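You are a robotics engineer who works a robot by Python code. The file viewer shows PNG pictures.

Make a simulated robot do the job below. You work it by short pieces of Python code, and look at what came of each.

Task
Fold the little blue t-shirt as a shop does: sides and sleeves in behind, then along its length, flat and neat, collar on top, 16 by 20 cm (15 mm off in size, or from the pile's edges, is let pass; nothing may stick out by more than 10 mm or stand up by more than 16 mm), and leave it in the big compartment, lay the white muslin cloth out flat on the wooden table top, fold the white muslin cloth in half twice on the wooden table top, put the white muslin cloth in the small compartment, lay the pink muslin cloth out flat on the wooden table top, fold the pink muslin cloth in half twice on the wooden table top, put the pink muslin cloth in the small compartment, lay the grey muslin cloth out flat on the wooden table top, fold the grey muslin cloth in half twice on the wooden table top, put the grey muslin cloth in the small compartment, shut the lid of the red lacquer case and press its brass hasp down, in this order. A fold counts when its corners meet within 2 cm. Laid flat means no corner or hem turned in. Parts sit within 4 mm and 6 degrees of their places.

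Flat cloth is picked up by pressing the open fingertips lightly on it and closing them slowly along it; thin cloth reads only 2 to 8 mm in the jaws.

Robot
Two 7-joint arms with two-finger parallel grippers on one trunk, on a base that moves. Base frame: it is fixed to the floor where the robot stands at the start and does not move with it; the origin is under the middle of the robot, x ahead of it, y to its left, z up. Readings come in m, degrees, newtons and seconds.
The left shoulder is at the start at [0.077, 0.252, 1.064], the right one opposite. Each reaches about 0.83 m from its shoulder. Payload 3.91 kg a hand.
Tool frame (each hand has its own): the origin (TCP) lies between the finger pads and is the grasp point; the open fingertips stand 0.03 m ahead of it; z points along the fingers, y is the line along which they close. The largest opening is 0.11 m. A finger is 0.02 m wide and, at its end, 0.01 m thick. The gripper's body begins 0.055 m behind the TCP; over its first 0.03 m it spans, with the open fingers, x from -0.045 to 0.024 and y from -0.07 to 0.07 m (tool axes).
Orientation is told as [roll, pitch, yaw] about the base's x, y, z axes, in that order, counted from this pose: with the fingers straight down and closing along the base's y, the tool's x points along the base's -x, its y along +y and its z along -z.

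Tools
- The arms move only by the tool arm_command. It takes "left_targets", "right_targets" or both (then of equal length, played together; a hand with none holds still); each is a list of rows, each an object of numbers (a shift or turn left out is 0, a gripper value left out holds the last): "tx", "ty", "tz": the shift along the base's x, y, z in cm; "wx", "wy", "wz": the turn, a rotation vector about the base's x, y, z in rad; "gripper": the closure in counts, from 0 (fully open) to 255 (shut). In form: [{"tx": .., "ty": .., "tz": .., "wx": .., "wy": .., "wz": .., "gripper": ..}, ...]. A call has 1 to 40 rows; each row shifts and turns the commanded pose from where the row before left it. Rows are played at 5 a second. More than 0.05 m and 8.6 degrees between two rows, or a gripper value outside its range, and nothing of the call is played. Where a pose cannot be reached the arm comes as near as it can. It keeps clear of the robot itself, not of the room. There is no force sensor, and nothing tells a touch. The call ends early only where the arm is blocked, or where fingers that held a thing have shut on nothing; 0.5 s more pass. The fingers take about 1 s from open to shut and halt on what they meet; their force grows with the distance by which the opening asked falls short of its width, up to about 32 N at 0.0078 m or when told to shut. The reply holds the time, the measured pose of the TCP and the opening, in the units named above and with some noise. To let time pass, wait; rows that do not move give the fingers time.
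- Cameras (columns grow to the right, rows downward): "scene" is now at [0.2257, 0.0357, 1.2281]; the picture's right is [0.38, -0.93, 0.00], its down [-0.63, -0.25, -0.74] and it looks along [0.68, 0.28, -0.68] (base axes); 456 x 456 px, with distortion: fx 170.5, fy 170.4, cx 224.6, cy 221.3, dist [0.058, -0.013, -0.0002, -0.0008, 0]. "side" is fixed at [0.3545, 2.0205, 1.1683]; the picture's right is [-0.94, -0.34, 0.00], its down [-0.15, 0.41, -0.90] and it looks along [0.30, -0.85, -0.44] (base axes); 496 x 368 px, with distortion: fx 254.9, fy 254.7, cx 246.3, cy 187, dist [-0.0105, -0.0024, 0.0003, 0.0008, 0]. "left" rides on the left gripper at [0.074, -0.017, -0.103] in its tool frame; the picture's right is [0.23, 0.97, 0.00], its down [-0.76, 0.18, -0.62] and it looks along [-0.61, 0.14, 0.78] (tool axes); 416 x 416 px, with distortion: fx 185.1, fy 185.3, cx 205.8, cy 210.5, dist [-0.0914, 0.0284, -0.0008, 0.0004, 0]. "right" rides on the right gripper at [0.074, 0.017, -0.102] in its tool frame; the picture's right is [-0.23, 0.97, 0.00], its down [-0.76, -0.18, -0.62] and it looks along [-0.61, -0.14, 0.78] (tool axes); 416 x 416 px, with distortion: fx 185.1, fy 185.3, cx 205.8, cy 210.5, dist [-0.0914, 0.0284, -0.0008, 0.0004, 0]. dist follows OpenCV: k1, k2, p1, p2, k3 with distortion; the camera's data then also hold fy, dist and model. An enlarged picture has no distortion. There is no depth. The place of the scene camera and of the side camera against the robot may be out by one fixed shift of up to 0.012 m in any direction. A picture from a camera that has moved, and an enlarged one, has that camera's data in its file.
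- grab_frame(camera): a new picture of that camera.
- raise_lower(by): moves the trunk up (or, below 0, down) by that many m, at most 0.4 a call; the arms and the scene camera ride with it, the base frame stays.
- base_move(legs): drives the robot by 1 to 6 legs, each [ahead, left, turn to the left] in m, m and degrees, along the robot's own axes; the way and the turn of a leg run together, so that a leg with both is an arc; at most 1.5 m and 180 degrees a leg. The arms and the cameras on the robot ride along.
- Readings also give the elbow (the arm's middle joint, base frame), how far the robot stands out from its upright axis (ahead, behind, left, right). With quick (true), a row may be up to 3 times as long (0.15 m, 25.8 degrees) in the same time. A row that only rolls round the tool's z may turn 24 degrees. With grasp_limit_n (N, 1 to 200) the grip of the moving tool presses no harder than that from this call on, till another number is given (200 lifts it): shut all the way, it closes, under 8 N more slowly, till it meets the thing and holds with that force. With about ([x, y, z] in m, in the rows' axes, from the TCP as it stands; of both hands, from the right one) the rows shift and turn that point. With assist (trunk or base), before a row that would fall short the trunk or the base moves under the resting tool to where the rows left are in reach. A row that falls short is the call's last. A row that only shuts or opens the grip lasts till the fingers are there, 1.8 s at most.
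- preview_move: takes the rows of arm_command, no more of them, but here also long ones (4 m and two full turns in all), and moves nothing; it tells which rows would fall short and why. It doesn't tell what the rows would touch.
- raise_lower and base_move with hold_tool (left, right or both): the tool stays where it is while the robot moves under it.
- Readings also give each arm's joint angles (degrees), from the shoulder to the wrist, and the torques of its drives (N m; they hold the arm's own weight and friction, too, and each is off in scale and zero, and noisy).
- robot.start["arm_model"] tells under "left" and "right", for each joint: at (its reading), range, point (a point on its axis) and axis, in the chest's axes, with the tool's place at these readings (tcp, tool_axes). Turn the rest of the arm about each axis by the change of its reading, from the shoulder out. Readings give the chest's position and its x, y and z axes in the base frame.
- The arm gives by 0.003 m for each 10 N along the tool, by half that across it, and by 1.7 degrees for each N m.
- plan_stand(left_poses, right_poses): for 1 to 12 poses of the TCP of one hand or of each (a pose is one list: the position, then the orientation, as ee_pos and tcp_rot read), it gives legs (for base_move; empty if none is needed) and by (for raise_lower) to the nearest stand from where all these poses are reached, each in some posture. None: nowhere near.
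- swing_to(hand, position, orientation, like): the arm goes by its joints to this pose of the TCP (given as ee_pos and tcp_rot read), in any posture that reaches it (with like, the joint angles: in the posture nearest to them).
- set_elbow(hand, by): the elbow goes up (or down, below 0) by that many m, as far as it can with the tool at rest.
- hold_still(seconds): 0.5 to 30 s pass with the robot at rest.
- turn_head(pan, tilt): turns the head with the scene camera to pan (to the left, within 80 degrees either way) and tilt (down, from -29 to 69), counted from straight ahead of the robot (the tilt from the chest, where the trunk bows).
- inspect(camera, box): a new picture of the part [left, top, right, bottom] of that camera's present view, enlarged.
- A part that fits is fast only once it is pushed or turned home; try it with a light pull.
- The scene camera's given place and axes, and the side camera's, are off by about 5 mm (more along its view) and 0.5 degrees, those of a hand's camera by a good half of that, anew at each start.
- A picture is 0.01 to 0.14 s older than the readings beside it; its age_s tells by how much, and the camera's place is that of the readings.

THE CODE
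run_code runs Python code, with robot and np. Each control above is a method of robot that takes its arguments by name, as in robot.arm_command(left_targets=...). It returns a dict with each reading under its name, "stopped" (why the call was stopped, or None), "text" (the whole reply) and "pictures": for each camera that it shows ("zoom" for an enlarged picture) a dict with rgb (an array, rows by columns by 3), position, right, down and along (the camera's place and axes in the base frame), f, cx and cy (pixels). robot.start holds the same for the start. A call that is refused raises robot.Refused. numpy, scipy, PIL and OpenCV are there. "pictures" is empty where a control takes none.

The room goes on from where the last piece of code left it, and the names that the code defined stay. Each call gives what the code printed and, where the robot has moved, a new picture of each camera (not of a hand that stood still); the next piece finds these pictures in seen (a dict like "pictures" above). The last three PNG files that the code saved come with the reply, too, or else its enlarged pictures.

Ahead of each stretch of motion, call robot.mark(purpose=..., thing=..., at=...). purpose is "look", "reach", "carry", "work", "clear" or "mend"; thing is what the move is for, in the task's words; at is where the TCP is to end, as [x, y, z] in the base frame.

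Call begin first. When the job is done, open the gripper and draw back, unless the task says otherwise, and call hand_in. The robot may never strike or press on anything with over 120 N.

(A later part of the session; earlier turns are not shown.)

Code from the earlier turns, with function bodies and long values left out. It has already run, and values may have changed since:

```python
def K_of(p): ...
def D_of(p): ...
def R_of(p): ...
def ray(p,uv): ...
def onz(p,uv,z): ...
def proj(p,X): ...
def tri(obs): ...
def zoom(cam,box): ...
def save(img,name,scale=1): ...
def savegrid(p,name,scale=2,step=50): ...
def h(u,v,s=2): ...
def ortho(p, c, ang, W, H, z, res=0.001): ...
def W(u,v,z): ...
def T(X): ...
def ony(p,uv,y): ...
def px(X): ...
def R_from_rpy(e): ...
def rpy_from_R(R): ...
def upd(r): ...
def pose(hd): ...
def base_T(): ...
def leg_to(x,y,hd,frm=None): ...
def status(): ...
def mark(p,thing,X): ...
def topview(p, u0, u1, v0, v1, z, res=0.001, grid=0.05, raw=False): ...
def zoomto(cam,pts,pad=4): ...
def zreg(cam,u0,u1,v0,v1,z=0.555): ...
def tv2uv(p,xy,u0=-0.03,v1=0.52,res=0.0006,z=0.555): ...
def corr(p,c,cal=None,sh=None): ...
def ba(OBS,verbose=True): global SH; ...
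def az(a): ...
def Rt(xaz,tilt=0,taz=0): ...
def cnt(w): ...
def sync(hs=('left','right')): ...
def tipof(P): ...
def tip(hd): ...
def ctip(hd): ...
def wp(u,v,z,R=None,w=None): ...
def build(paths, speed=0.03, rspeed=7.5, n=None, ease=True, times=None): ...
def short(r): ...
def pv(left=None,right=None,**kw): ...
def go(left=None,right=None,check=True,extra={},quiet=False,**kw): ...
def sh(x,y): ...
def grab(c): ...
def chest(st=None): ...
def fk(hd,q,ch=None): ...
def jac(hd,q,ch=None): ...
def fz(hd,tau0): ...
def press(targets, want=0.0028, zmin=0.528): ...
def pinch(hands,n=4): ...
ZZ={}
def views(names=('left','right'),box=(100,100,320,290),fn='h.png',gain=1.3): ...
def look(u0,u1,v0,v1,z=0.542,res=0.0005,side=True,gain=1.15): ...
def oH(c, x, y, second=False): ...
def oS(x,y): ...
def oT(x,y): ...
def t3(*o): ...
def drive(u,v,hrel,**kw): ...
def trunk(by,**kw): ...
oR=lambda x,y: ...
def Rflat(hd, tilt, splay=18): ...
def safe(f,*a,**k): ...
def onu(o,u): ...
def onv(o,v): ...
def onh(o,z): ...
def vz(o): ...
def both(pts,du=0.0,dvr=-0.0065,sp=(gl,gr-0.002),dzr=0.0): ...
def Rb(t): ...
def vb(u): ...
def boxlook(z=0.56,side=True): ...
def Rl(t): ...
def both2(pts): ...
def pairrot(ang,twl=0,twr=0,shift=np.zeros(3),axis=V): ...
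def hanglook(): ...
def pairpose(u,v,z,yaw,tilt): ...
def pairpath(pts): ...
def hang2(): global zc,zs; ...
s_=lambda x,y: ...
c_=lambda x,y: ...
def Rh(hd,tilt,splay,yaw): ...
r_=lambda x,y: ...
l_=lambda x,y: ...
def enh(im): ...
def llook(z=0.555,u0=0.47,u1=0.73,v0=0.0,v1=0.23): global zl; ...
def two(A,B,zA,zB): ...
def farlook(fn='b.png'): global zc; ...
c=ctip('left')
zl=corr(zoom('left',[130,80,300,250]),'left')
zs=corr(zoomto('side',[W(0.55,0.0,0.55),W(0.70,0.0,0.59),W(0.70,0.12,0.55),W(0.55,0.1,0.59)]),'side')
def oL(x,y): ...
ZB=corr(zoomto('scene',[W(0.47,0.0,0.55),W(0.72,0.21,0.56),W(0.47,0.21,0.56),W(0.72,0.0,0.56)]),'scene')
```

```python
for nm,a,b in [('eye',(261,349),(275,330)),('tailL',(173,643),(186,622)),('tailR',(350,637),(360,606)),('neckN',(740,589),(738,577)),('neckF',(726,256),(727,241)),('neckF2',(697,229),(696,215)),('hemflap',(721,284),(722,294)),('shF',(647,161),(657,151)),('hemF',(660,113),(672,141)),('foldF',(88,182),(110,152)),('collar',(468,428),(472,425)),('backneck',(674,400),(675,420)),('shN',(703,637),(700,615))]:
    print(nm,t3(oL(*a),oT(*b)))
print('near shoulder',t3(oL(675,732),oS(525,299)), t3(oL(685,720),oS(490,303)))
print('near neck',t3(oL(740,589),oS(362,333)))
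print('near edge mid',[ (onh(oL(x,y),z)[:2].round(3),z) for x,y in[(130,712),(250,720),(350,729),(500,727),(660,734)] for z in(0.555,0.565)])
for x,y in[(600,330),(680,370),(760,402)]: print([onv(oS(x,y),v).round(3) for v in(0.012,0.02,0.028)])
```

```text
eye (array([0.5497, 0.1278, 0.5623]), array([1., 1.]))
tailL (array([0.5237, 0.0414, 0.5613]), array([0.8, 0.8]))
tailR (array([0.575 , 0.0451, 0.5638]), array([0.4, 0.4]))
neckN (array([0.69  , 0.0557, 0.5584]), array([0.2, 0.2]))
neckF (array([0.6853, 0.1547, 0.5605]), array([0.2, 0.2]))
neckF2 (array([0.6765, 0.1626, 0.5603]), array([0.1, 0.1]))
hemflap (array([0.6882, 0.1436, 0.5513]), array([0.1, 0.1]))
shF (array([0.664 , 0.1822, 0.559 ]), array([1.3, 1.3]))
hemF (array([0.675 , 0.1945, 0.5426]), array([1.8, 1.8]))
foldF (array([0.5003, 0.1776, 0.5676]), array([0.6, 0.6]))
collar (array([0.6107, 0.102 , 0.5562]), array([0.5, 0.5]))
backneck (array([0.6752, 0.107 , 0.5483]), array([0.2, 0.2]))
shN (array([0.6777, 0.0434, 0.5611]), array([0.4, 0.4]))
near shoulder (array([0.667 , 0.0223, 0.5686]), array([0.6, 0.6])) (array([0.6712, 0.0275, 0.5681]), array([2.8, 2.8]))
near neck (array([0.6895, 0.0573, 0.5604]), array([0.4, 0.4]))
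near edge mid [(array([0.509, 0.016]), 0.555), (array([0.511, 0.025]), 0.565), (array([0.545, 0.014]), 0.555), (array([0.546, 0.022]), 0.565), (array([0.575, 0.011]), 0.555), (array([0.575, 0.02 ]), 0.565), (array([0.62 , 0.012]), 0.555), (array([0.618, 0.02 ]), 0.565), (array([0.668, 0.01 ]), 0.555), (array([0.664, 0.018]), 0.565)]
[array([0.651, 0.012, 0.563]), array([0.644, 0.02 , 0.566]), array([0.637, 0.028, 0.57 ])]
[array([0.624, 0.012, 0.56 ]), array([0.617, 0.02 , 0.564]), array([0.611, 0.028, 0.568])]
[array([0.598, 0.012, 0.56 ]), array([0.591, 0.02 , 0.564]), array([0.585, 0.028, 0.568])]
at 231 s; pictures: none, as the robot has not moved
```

```python
Rs=Rt(182,8,2)
mark('mend','little blue t-shirt',W(0.655,0.171,0.585))
go(left=[wp(0.625,0.165,0.64,Rt(165,7,10),0.04),wp(0.654,0.171,0.575,Rs,0.030)],speed=0.12)
views(('left',),box=(110,110,310,310),gain=1.5)
farlook('b.png')
```

```text
left tip [0.6533 0.1703 0.5739] err mm [-0.6748 -0.701  -1.108 ] w 0.0312 rot err 0.2 rows 13
at 234 s; pictures: scene, left, side, h.png, b.png
```

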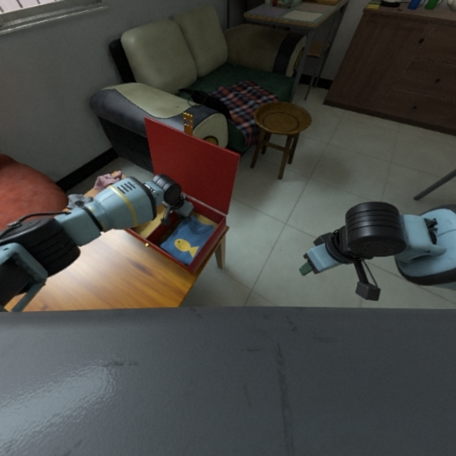

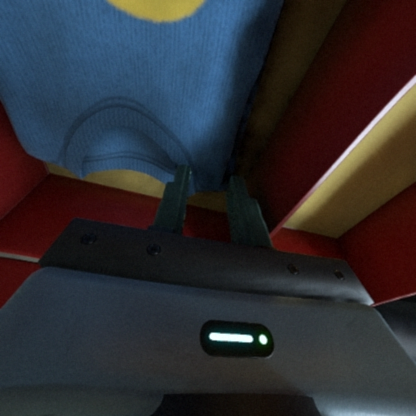

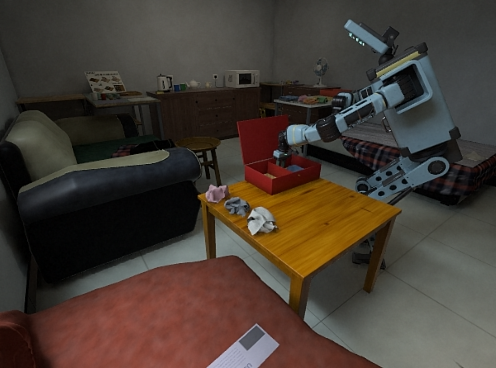

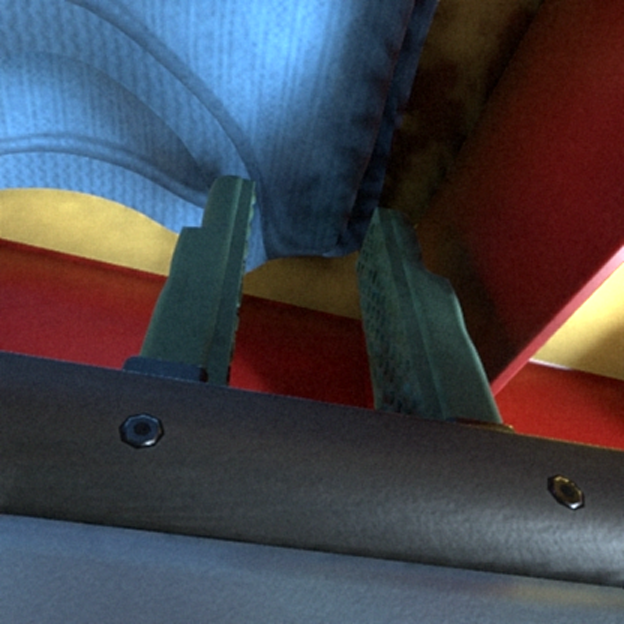

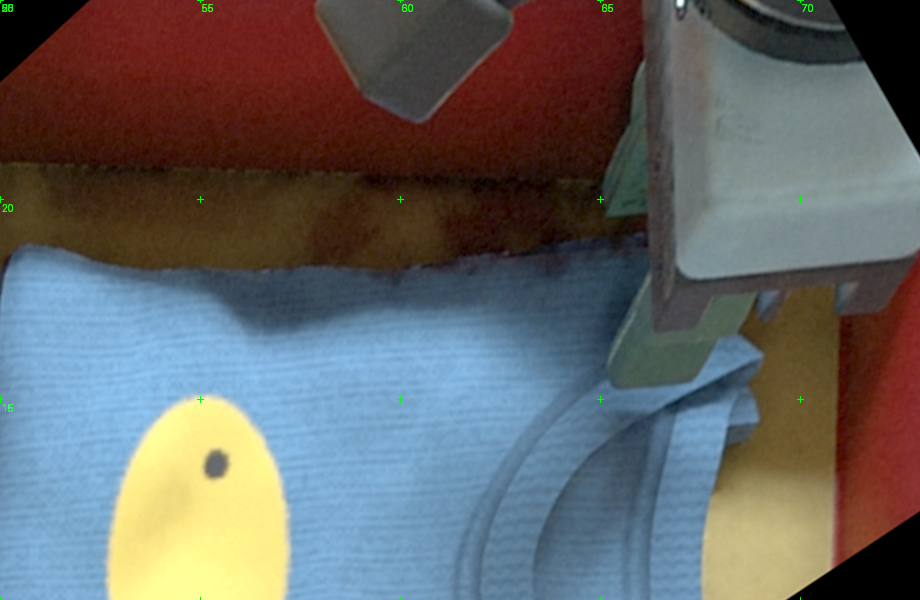

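```python
mark('mend','little blue t-shirt',W(0.655,0.165,0.60))
go(left=[wp(0.655,0.1745,0.566),wp(0.655,0.175,0.5555)],speed=0.015)
views(('left',),box=(130,120,290,280),gain=1.8,fn='a.png')
go(left=[wp(0.655,0.1635,0.5555,None,0.002)],n=5,ease=False)
go(left=[wp(0.654,0.1635,0.570)],n=2)
views(('left',),box=(110,90,310,290),gain=1.8)
farlook('b.png')
```

```text
left tip [0.6547 0.1744 0.5553] err mm [-0.3057 -0.615  -0.2007] w 0.0294 rot err 0.22 rows 3
left tip [0.6541 0.1642 0.5552] err mm [-0.8705  0.6517 -0.3007] w 0.0073 rot err 0.14 rows 5
left tip [0.6531 0.1634 0.5689] err mm [-0.876  -0.1423 -1.108 ] w 0.0044 rot err 0.1 rows 2
at 238 s; pictures: scene, left, side, a.png, h.png, b.png
```

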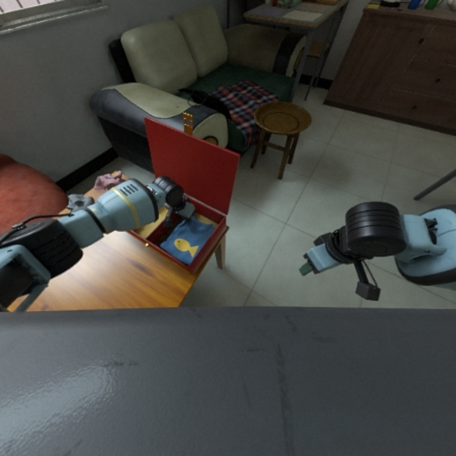

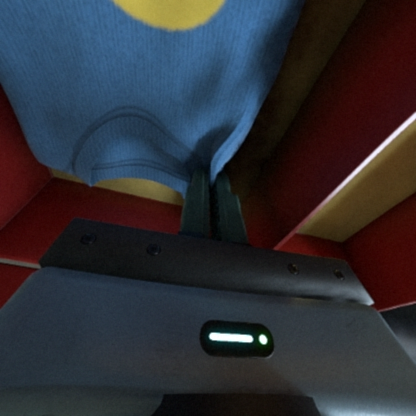

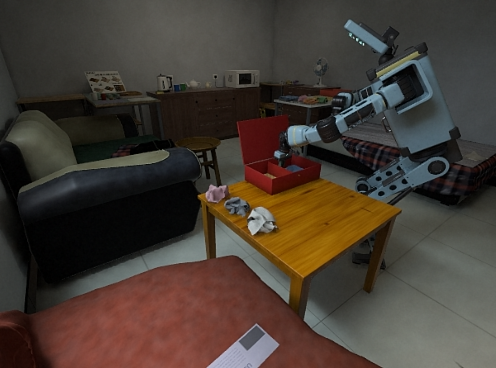

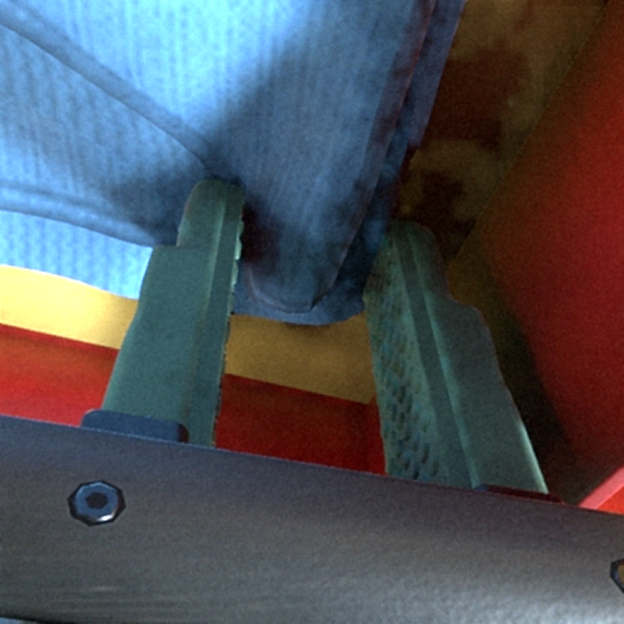

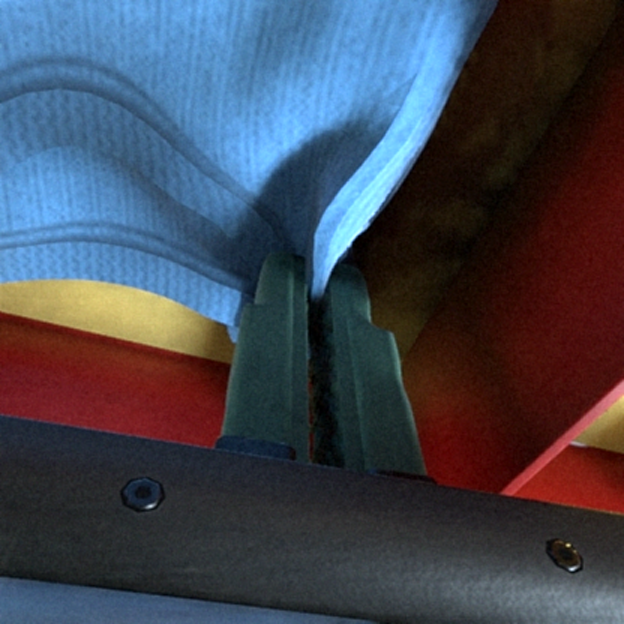

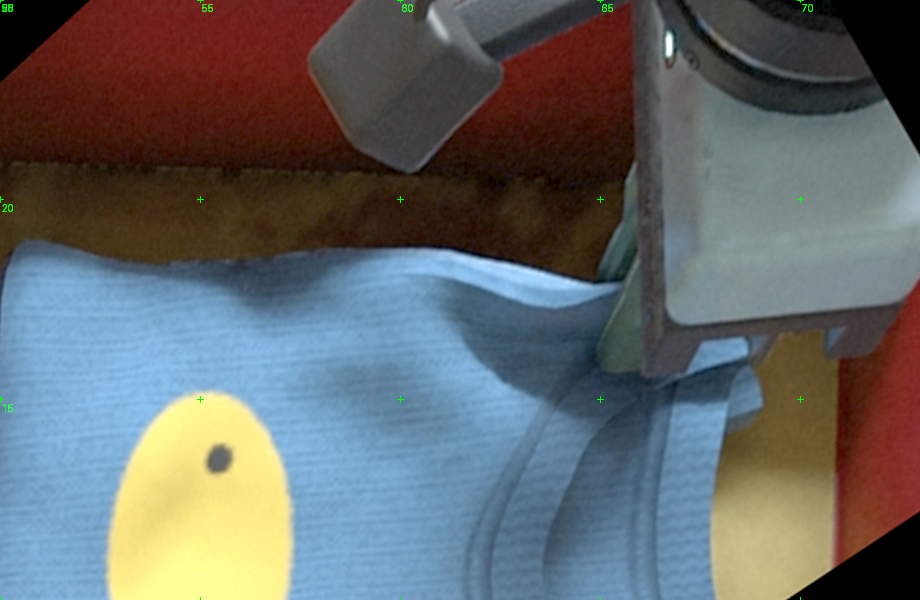

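```python
z=zoom('left',[180,100,290,210]); save(np.clip((z['rgb']/255.)**0.55*380,0,255),'h.png',2)
z=corr(zoomto('scene',[W(0.58,0.12,0.55),W(0.71,0.21,0.55),W(0.58,0.21,0.58),W(0.71,0.12,0.55)]),'scene'); save(np.clip((z['rgb']/255.)**0.6*380,0,255),'b.png',2)
```

```text
at 238 s; pictures: h.png, b.png
```

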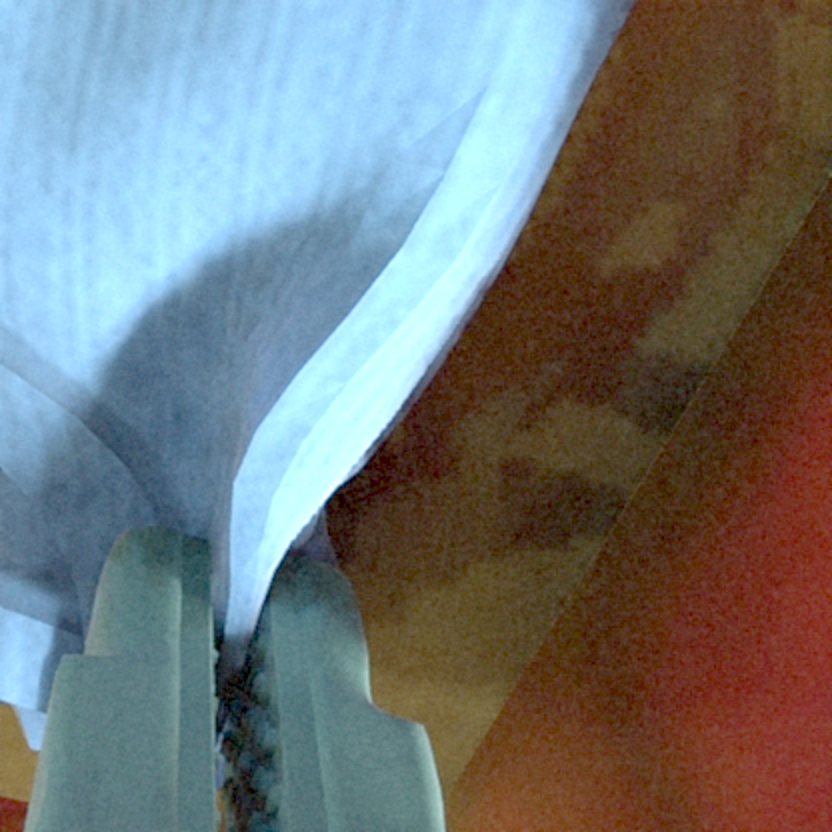

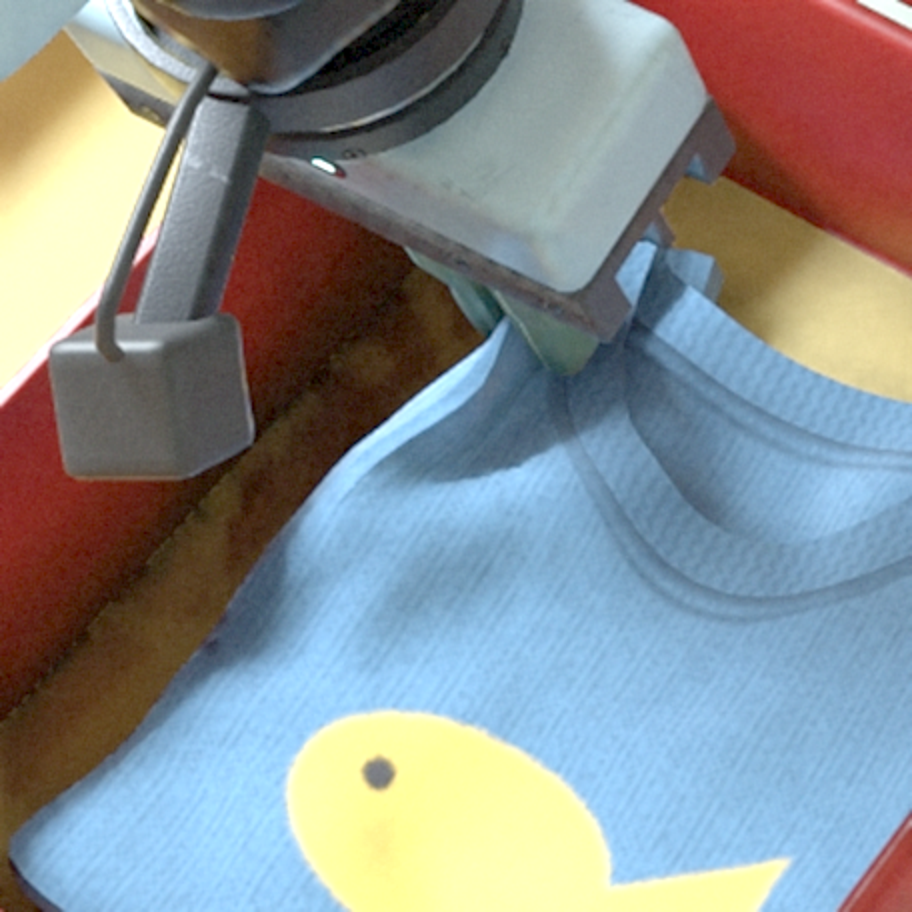

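```python
zh=corr(zoom('left',[180,100,290,210]),'left')
print('dark piece',[onh((zh,h(335,560,2)),z).round(3) for z in(0.545,0.555)],[onh((zh,h(322,510,2)),z).round(3) for z in(0.545,0.555)])
print('flap corner',t3((zh,h(36,748,2)),(z,h(720,275,2))))
go(left=[wp(0.653,0.1645,0.586)],n=2)
zh=corr(zoom('left',[150,90,280,220]),'left'); save(np.clip((zh['rgb']/255.)**0.55*380,0,255),'h.png',2)
z=corr(zoomto('scene',[W(0.58,0.12,0.55),W(0.71,0.21,0.55),W(0.58,0.21,0.58),W(0.71,0.12,0.55)]),'scene'); save(np.clip((z['rgb']/255.)**0.6*380,0,255),'b.png',2)
```

```text
dark piece [array([0.656, 0.179, 0.545]), array([0.649, 0.176, 0.555])] [array([0.649, 0.175, 0.545]), array([0.643, 0.172, 0.555])]
flap corner (array([0.6877, 0.1452, 0.5534]), array([3.2, 3.2]))
left tip [0.6524 0.1636 0.5854] err mm [-0.6209 -0.9075 -0.608 ] w 0.0044 rot err 0.1 rows 2
at 238 s; pictures: scene, left, side, h.png, b.png
```

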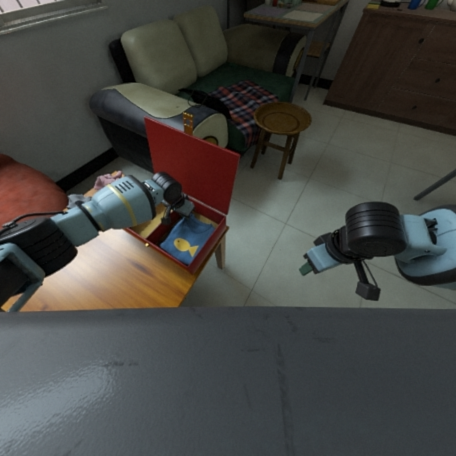

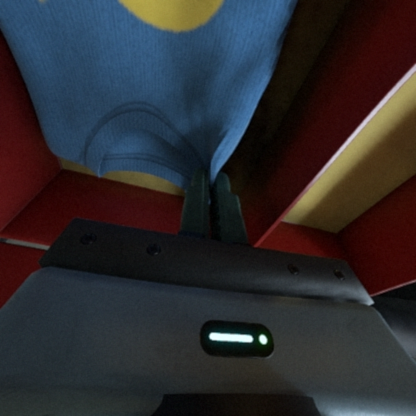

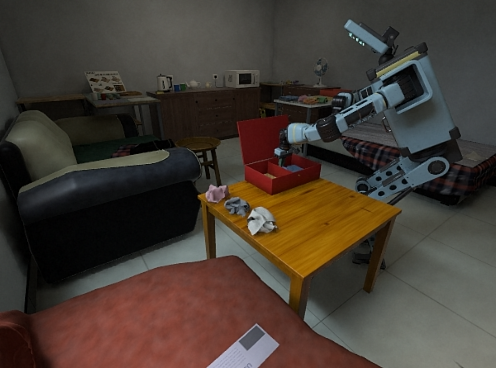

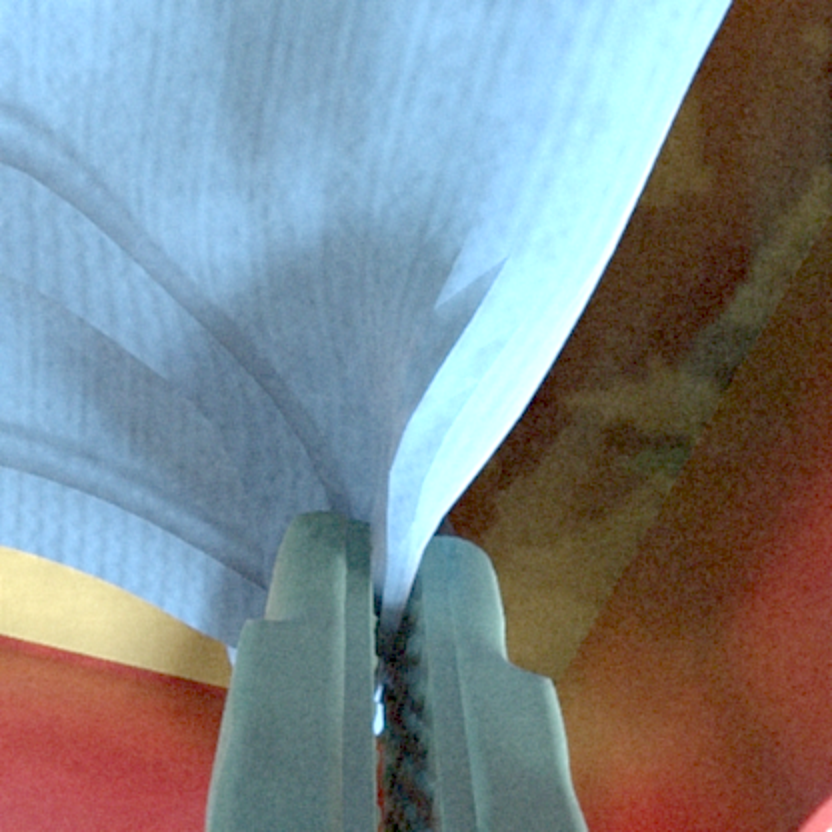

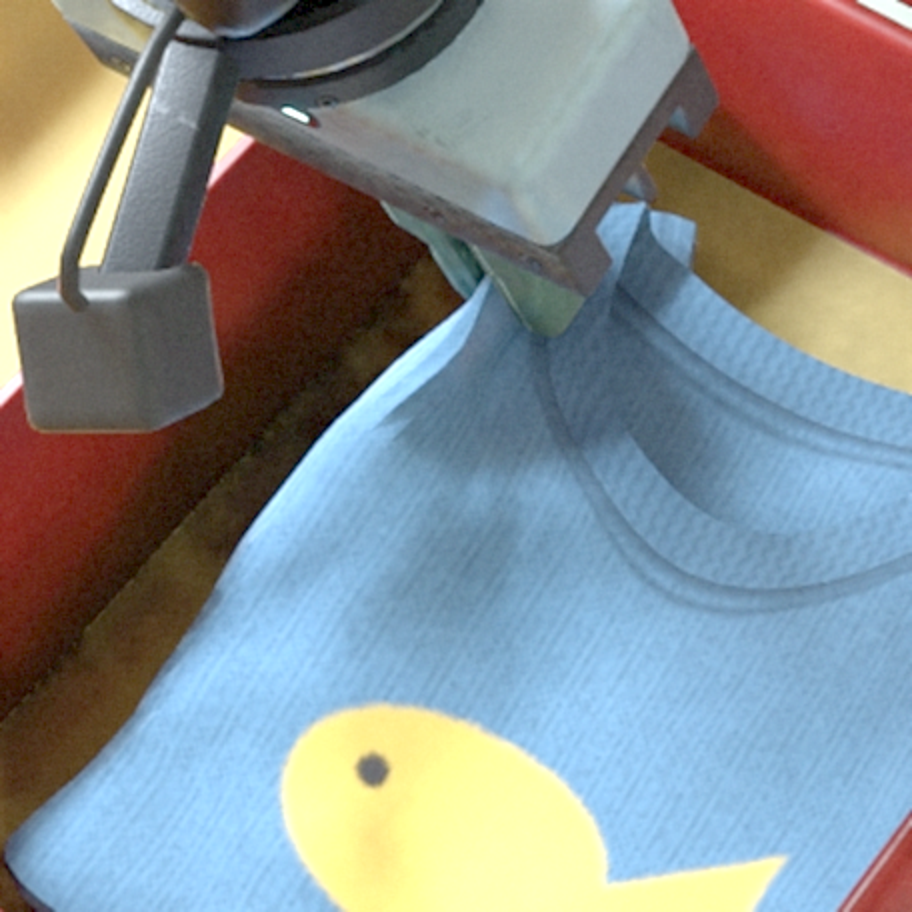

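```python
mark('mend','little blue t-shirt',W(0.656,0.17,0.585))
go(left=[wp(0.655,0.168,0.570),wp(0.657,0.169,0.556)],speed=0.012)
go(left=[wp(0.657,0.176,0.5585,None,0.020),wp(0.657,0.179,0.568,None,0.034)],n=4,ease=False)
mark('clear','little blue t-shirt',W(0.635,0.185,0.66))
go(left=[wp(0.655,0.180,0.585),wp(0.640,0.188,0.635,None,0.05)],speed=0.03)
views(('left',),box=(60,20,300,260),gain=1.8)
farlook('b.png')
```

```text
left tip [0.6562 0.1685 0.5561] err mm [-0.7905 -0.4529  0.092 ] w 0.0044 rot err 0.1 rows 5
left tip [0.6565 0.178  0.5669] err mm [-0.5102 -1.026  -1.1151] w 0.0341 rot err 0.22 rows 4
left tip [0.6391 0.1878 0.634 ] err mm [-0.8984 -0.1699 -1.0151] w 0.0499 rot err 0.32 rows 4
at 242 s; pictures: scene, left, side, h.png, b.png
```

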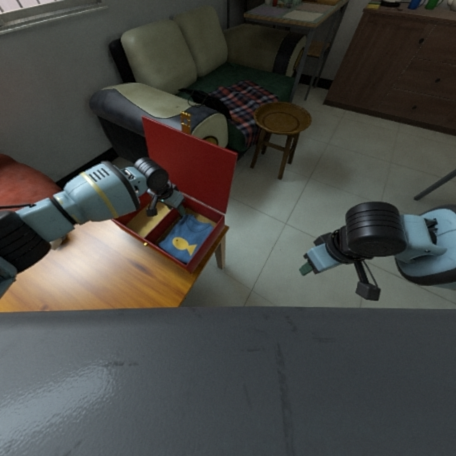

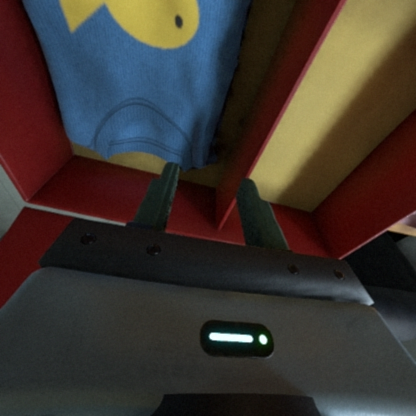

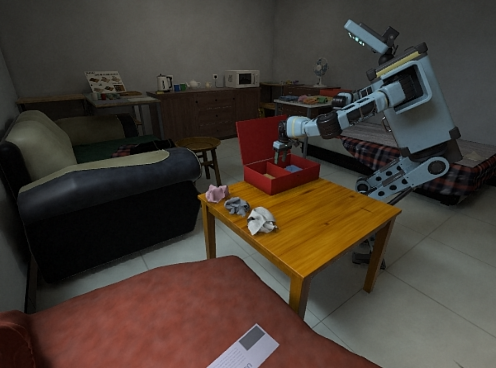

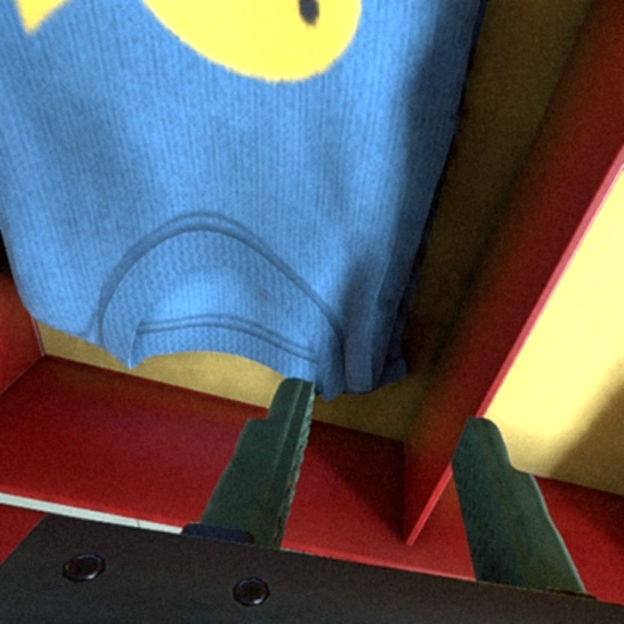

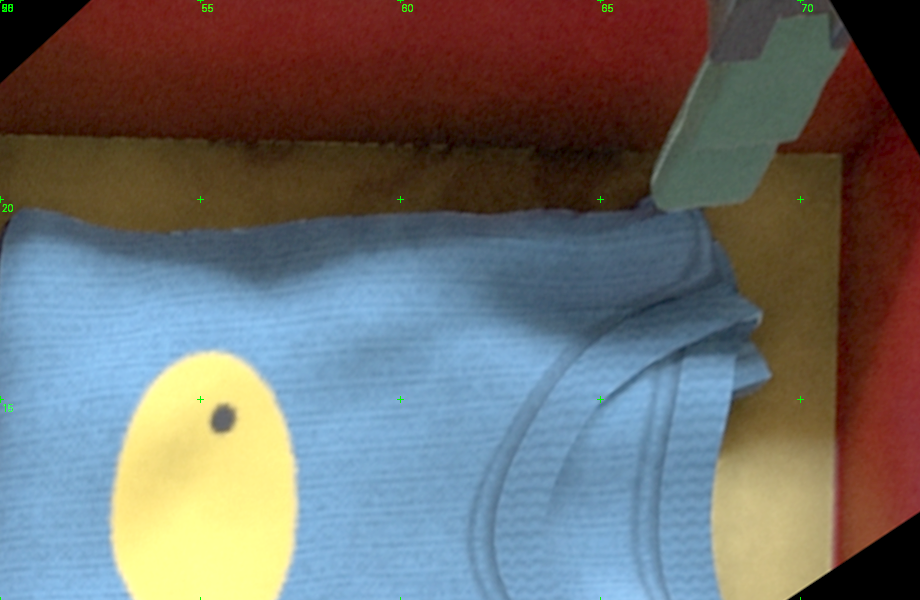

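```python
zl=corr(zoom('left',[20,0,280,200]),'left')
save(np.clip((topview(zl,0.55,0.73,0.0,0.23,0.555,0.0003)/255.)**0.6*380,0,255),'a.png')
ZB=corr(zoomto('scene',[W(0.46,-0.02,0.54),W(0.74,0.24,0.63),W(0.46,0.24,0.63),W(0.74,-0.02,0.63)]),'scene'); ZZ['scene']=ZB; ZZ['tv']=(0.45,0.25,0.0003,0.555)
save(np.clip((topview(ZB,0.45,0.75,-0.02,0.25,0.555,0.0003)/255.)**0.7*330,0,255),'b.png')
zh=corr(zoom('left',[150,100,250,200]),'left'); save(np.clip((zh['rgb']/255.)**0.55*400,0,255),'h.png',2)
print(T(zl['position']))
```

```text
[0.5496 0.1653 0.7542]
at 242 s; pictures: a.png, b.png, h.png
```

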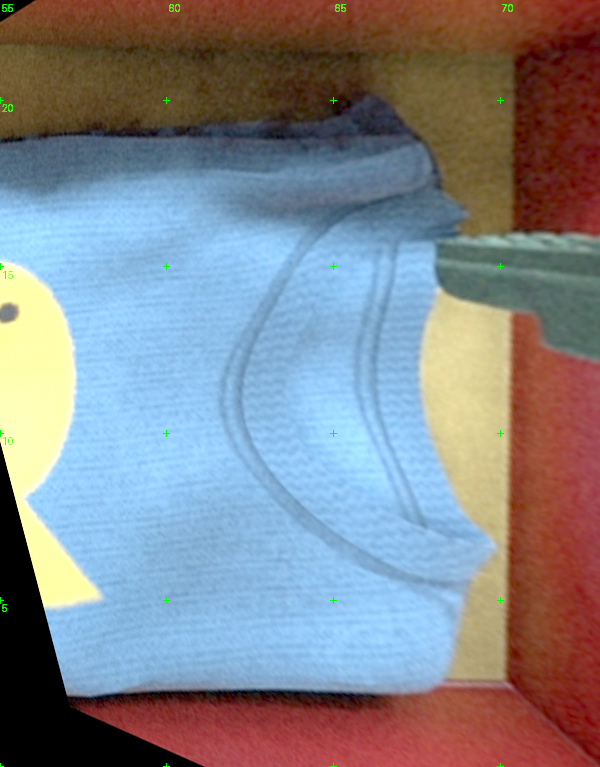

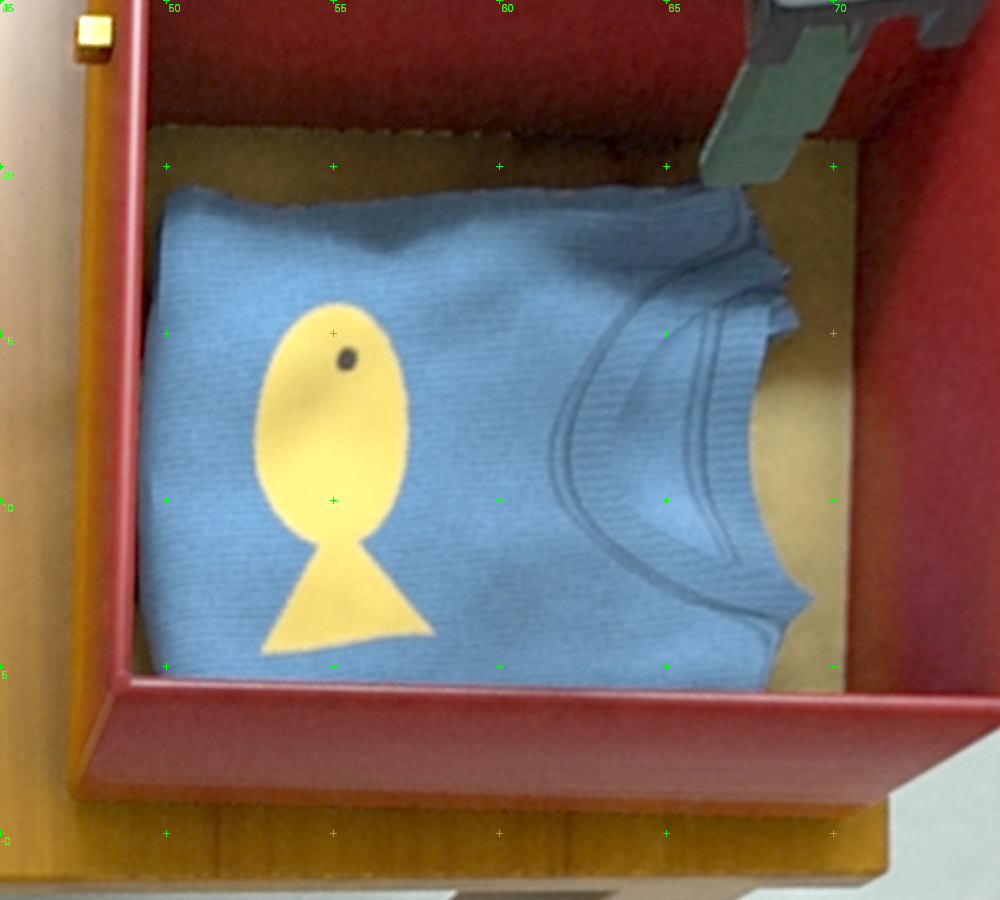

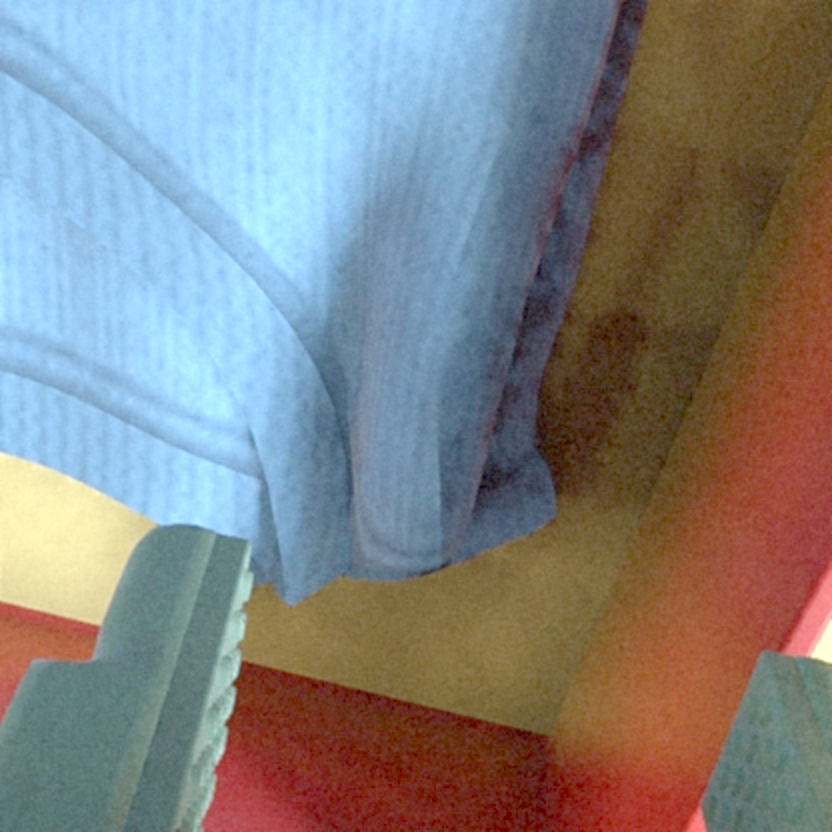

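```python
def oL(x,y): return (zl,proj(zl,W(0.55+x*0.0003,0.23-y*0.0003,0.555)))
for nm,a,b in [('neckF',(468,215),(790,272)),('shoulder seam corner',(418,147),(738,197)),('seam/collar',(430,195),(748,245)),('collar',(222,398),(550,455)),('neckN',(496,547),(815,597)),('eye',(8,313),(347,358)),('tail',(102,599),(436,633)),('backneck',(419,375),(749,440)),('band',(460,590),(778,628))]:
    print(nm,t3(oL(*a),oT(*b)))
print('hem corner',[onh(oL(372,97),z).round(4) for z in(0.543,0.548)])
print('hem edge',[onh(oL(x,y),0.545).round(4) for x,y in[(50,135),(170,127),(260,122),(330,118)]])
print('top edge',[(onh(oL(x,y),0.558).round(4),onh(oL(x,y),0.565).round(4)) for x,y in[(50,140),(170,136),(260,136),(330,136),(400,137)]])
print('scene edge',[(onh(oT(x,y),0.558).round(4),onh(oT(x,y),0.565).round(4)) for x,y in[(300,207),(400,197),(500,188),(600,186),(680,188)]])
print('divider floor',onh(oT(170,125),0.541),onh(oT(855,140),0.541),onh(oL(515,55),0.541),onh(oL(507,683),0.541))
```

```text
neckF (array([0.6847, 0.1652, 0.5618]), array([0.8, 0.8]))
shoulder seam corner (array([0.6669, 0.1844, 0.5671]), array([0.8, 0.8]))
seam/collar (array([0.6705, 0.1708, 0.5663]), array([1., 1.]))
collar (array([0.6144, 0.1118, 0.559 ]), array([0.8, 0.8]))
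neckN (array([0.6928, 0.069 , 0.5612]), array([1.1, 1.1]))
eye (array([0.552 , 0.1376, 0.5646]), array([0.3, 0.3]))
tail (array([0.5784, 0.0563, 0.5651]), array([0.6, 0.6]))
backneck (array([0.6746, 0.1177, 0.556 ]), array([0.4, 0.4]))
band (array([0.6802, 0.0584, 0.5645]), array([1., 1.]))
hem corner [array([0.6683, 0.203 , 0.543 ]), array([0.6655, 0.2022, 0.548 ])]
hem edge [array([0.5658, 0.1907, 0.545 ]), array([0.6036, 0.1932, 0.545 ]), array([0.6319, 0.1948, 0.545 ]), array([0.654 , 0.1961, 0.545 ])]
top edge [(array([0.5648, 0.1877, 0.558 ]), array([0.5642, 0.1869, 0.565 ])), (array([0.6002, 0.1888, 0.558 ]), array([0.5984, 0.188 , 0.565 ])), (array([0.6268, 0.1888, 0.558 ]), array([0.6241, 0.188 , 0.565 ])), (array([0.6475, 0.1888, 0.558 ]), array([0.644, 0.188, 0.565])), (array([0.6682, 0.1885, 0.558 ]), array([0.664 , 0.1877, 0.565 ]))]
scene edge [(array([0.5393, 0.1862, 0.558 ]), array([0.5377, 0.1821, 0.565 ])), (array([0.5692, 0.1892, 0.558 ]), array([0.5672, 0.1851, 0.565 ])), (array([0.599 , 0.1918, 0.558 ]), array([0.5967, 0.1877, 0.565 ])), (array([0.6289, 0.1924, 0.558 ]), array([0.6263, 0.1883, 0.565 ])), (array([0.6528, 0.1918, 0.558 ]), array([0.6499, 0.1877, 0.565 ]))]
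divider floor [0.5034 0.2211 0.541 ] [0.7134 0.2165 0.541 ] [0.7154 0.2169 0.541 ] [0.7128 0.0152 0.541 ]
at 242 s; pictures: none, as the robot has not moved
```

```python
Rs=Rt(182,9,28)
mark('mend','little blue t-shirt',W(0.657,0.184,0.59))
go(left=[wp(0.648,0.184,0.632,Rs,0.024),wp(0.656,0.184,0.59),wp(0.657,0.184,0.561)],speed=0.02,times=[2,2.5,2])
views(('left',),box=(150,120,270,240),gain=2.0,fn='a.png')
go(left=[wp(0.657,0.174,0.5605,None,0.001)],n=4,ease=False)
go(left=[wp(0.655,0.176,0.586)],n=3)
zh=corr(zoom('left',[150,90,280,220]),'left'); save(np.clip((zh['rgb']/255.)**0.55*380,0,255),'h.png',2)
farlook('b.png')
```

```text
left tip [0.6561 0.1839 0.5604] err mm [-0.8881 -0.0688 -0.6284] w 0.0239 rot err 0.04 rows 8
left tip [0.6557 0.1739 0.56  ] err mm [-1.3389 -0.1026 -0.5284] w 0.0042 rot err 0.04 rows 4
left tip [0.6541 0.1757 0.5856] err mm [-0.8856 -0.3307 -0.4357] w 0.0042 rot err 0.09 rows 3
at 246 s; pictures: scene, left, side, a.png, h.png, b.png
```

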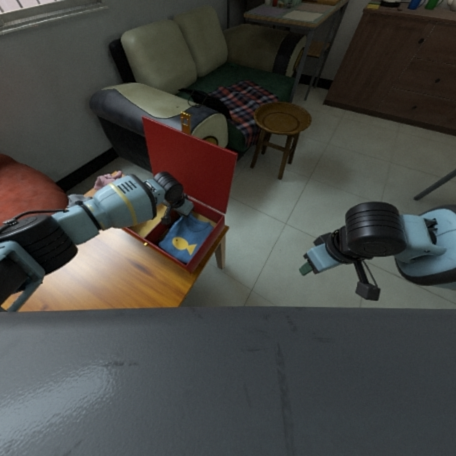

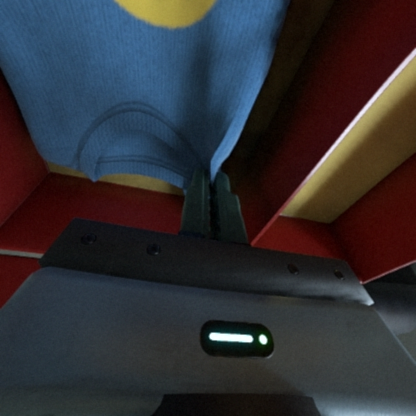

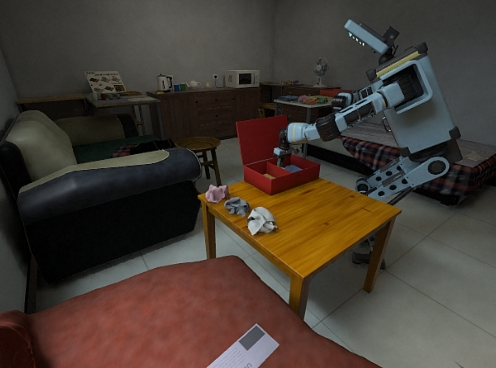

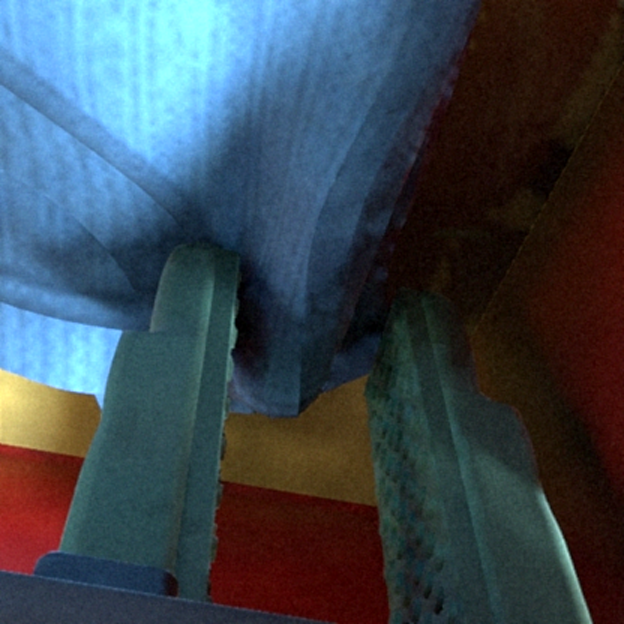

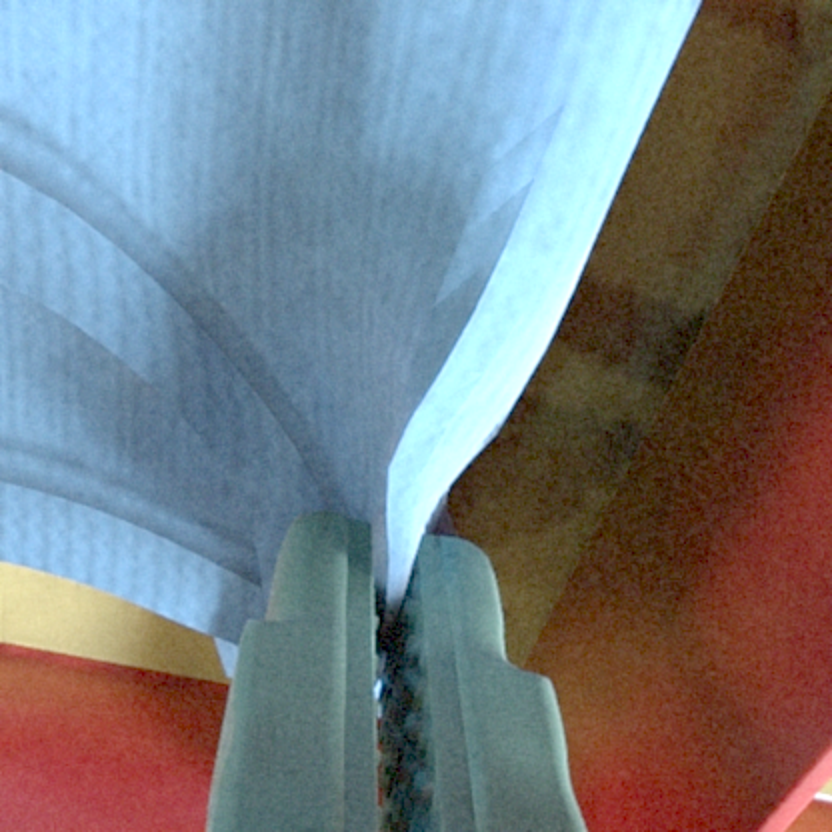

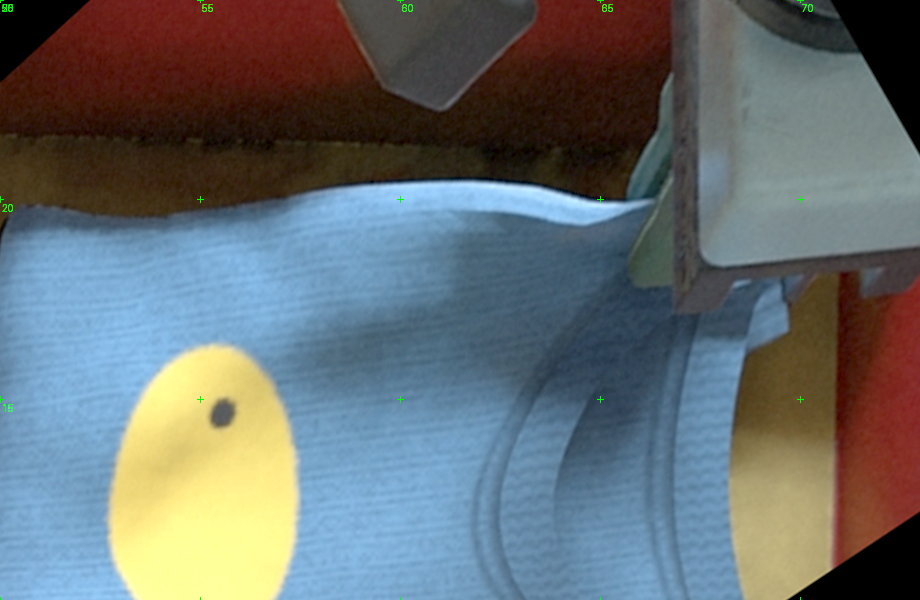

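```python
print(T(zh['position']))
for x,y in[(455,535),(447,500),(497,432),(545,355),(620,185),(698,5),(497,580),(505,655)]:
    print((x,y),onh((zh,h(x,y,2)),0.545).round(4))
print('hem corner px',proj(zh,W(0.667,0.2025,0.545))*2)
print('flap corner',t3((zh,h(228,675,2)),oT(790,331)))
```

```text
[0.5648 0.1439 0.7038]
(455, 535) [0.6683 0.1947 0.545 ]
(447, 500) [0.6621 0.1912 0.545 ]
(497, 432) [0.6484 0.1948 0.545 ]
(545, 355) [0.6346 0.1973 0.545 ]
(620, 185) [0.6098 0.1979 0.545 ]
(698, 5) [0.5886 0.1983 0.545 ]
(497, 580) [0.6755 0.205  0.545 ]
(505, 655) [0.6916 0.2126 0.545 ]
hem corner px [500.3997 537.3557]
flap corner (array([0.6916, 0.1605, 0.5624]), array([1.1, 1.1]))
at 246 s; pictures: none, as the robot has not moved
```

```python
go(left=[wp(0.656,0.185,0.583)],n=2)
zh=corr(zoom('left',[150,90,280,220]),'left'); save(np.clip((zh['rgb']/255.)**0.55*380,0,255),'h.png',2)
farlook('b.png')
zs=corr(zoomto('side',[W(0.55,0.02,0.55),W(0.70,0.02,0.60),W(0.70,0.19,0.55),W(0.55,0.19,0.60)]),'side'); ZZ['side']=zs
save(np.clip(zs['rgb']*1.5,0,255),'a.png',2)
```

```text
left tip [0.6551 0.185  0.5828] err mm [-0.9489 -0.0208 -0.2319] w 0.0042 rot err 0.08 rows 2
at 247 s; pictures: scene, left, side, h.png, b.png, a.png
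```

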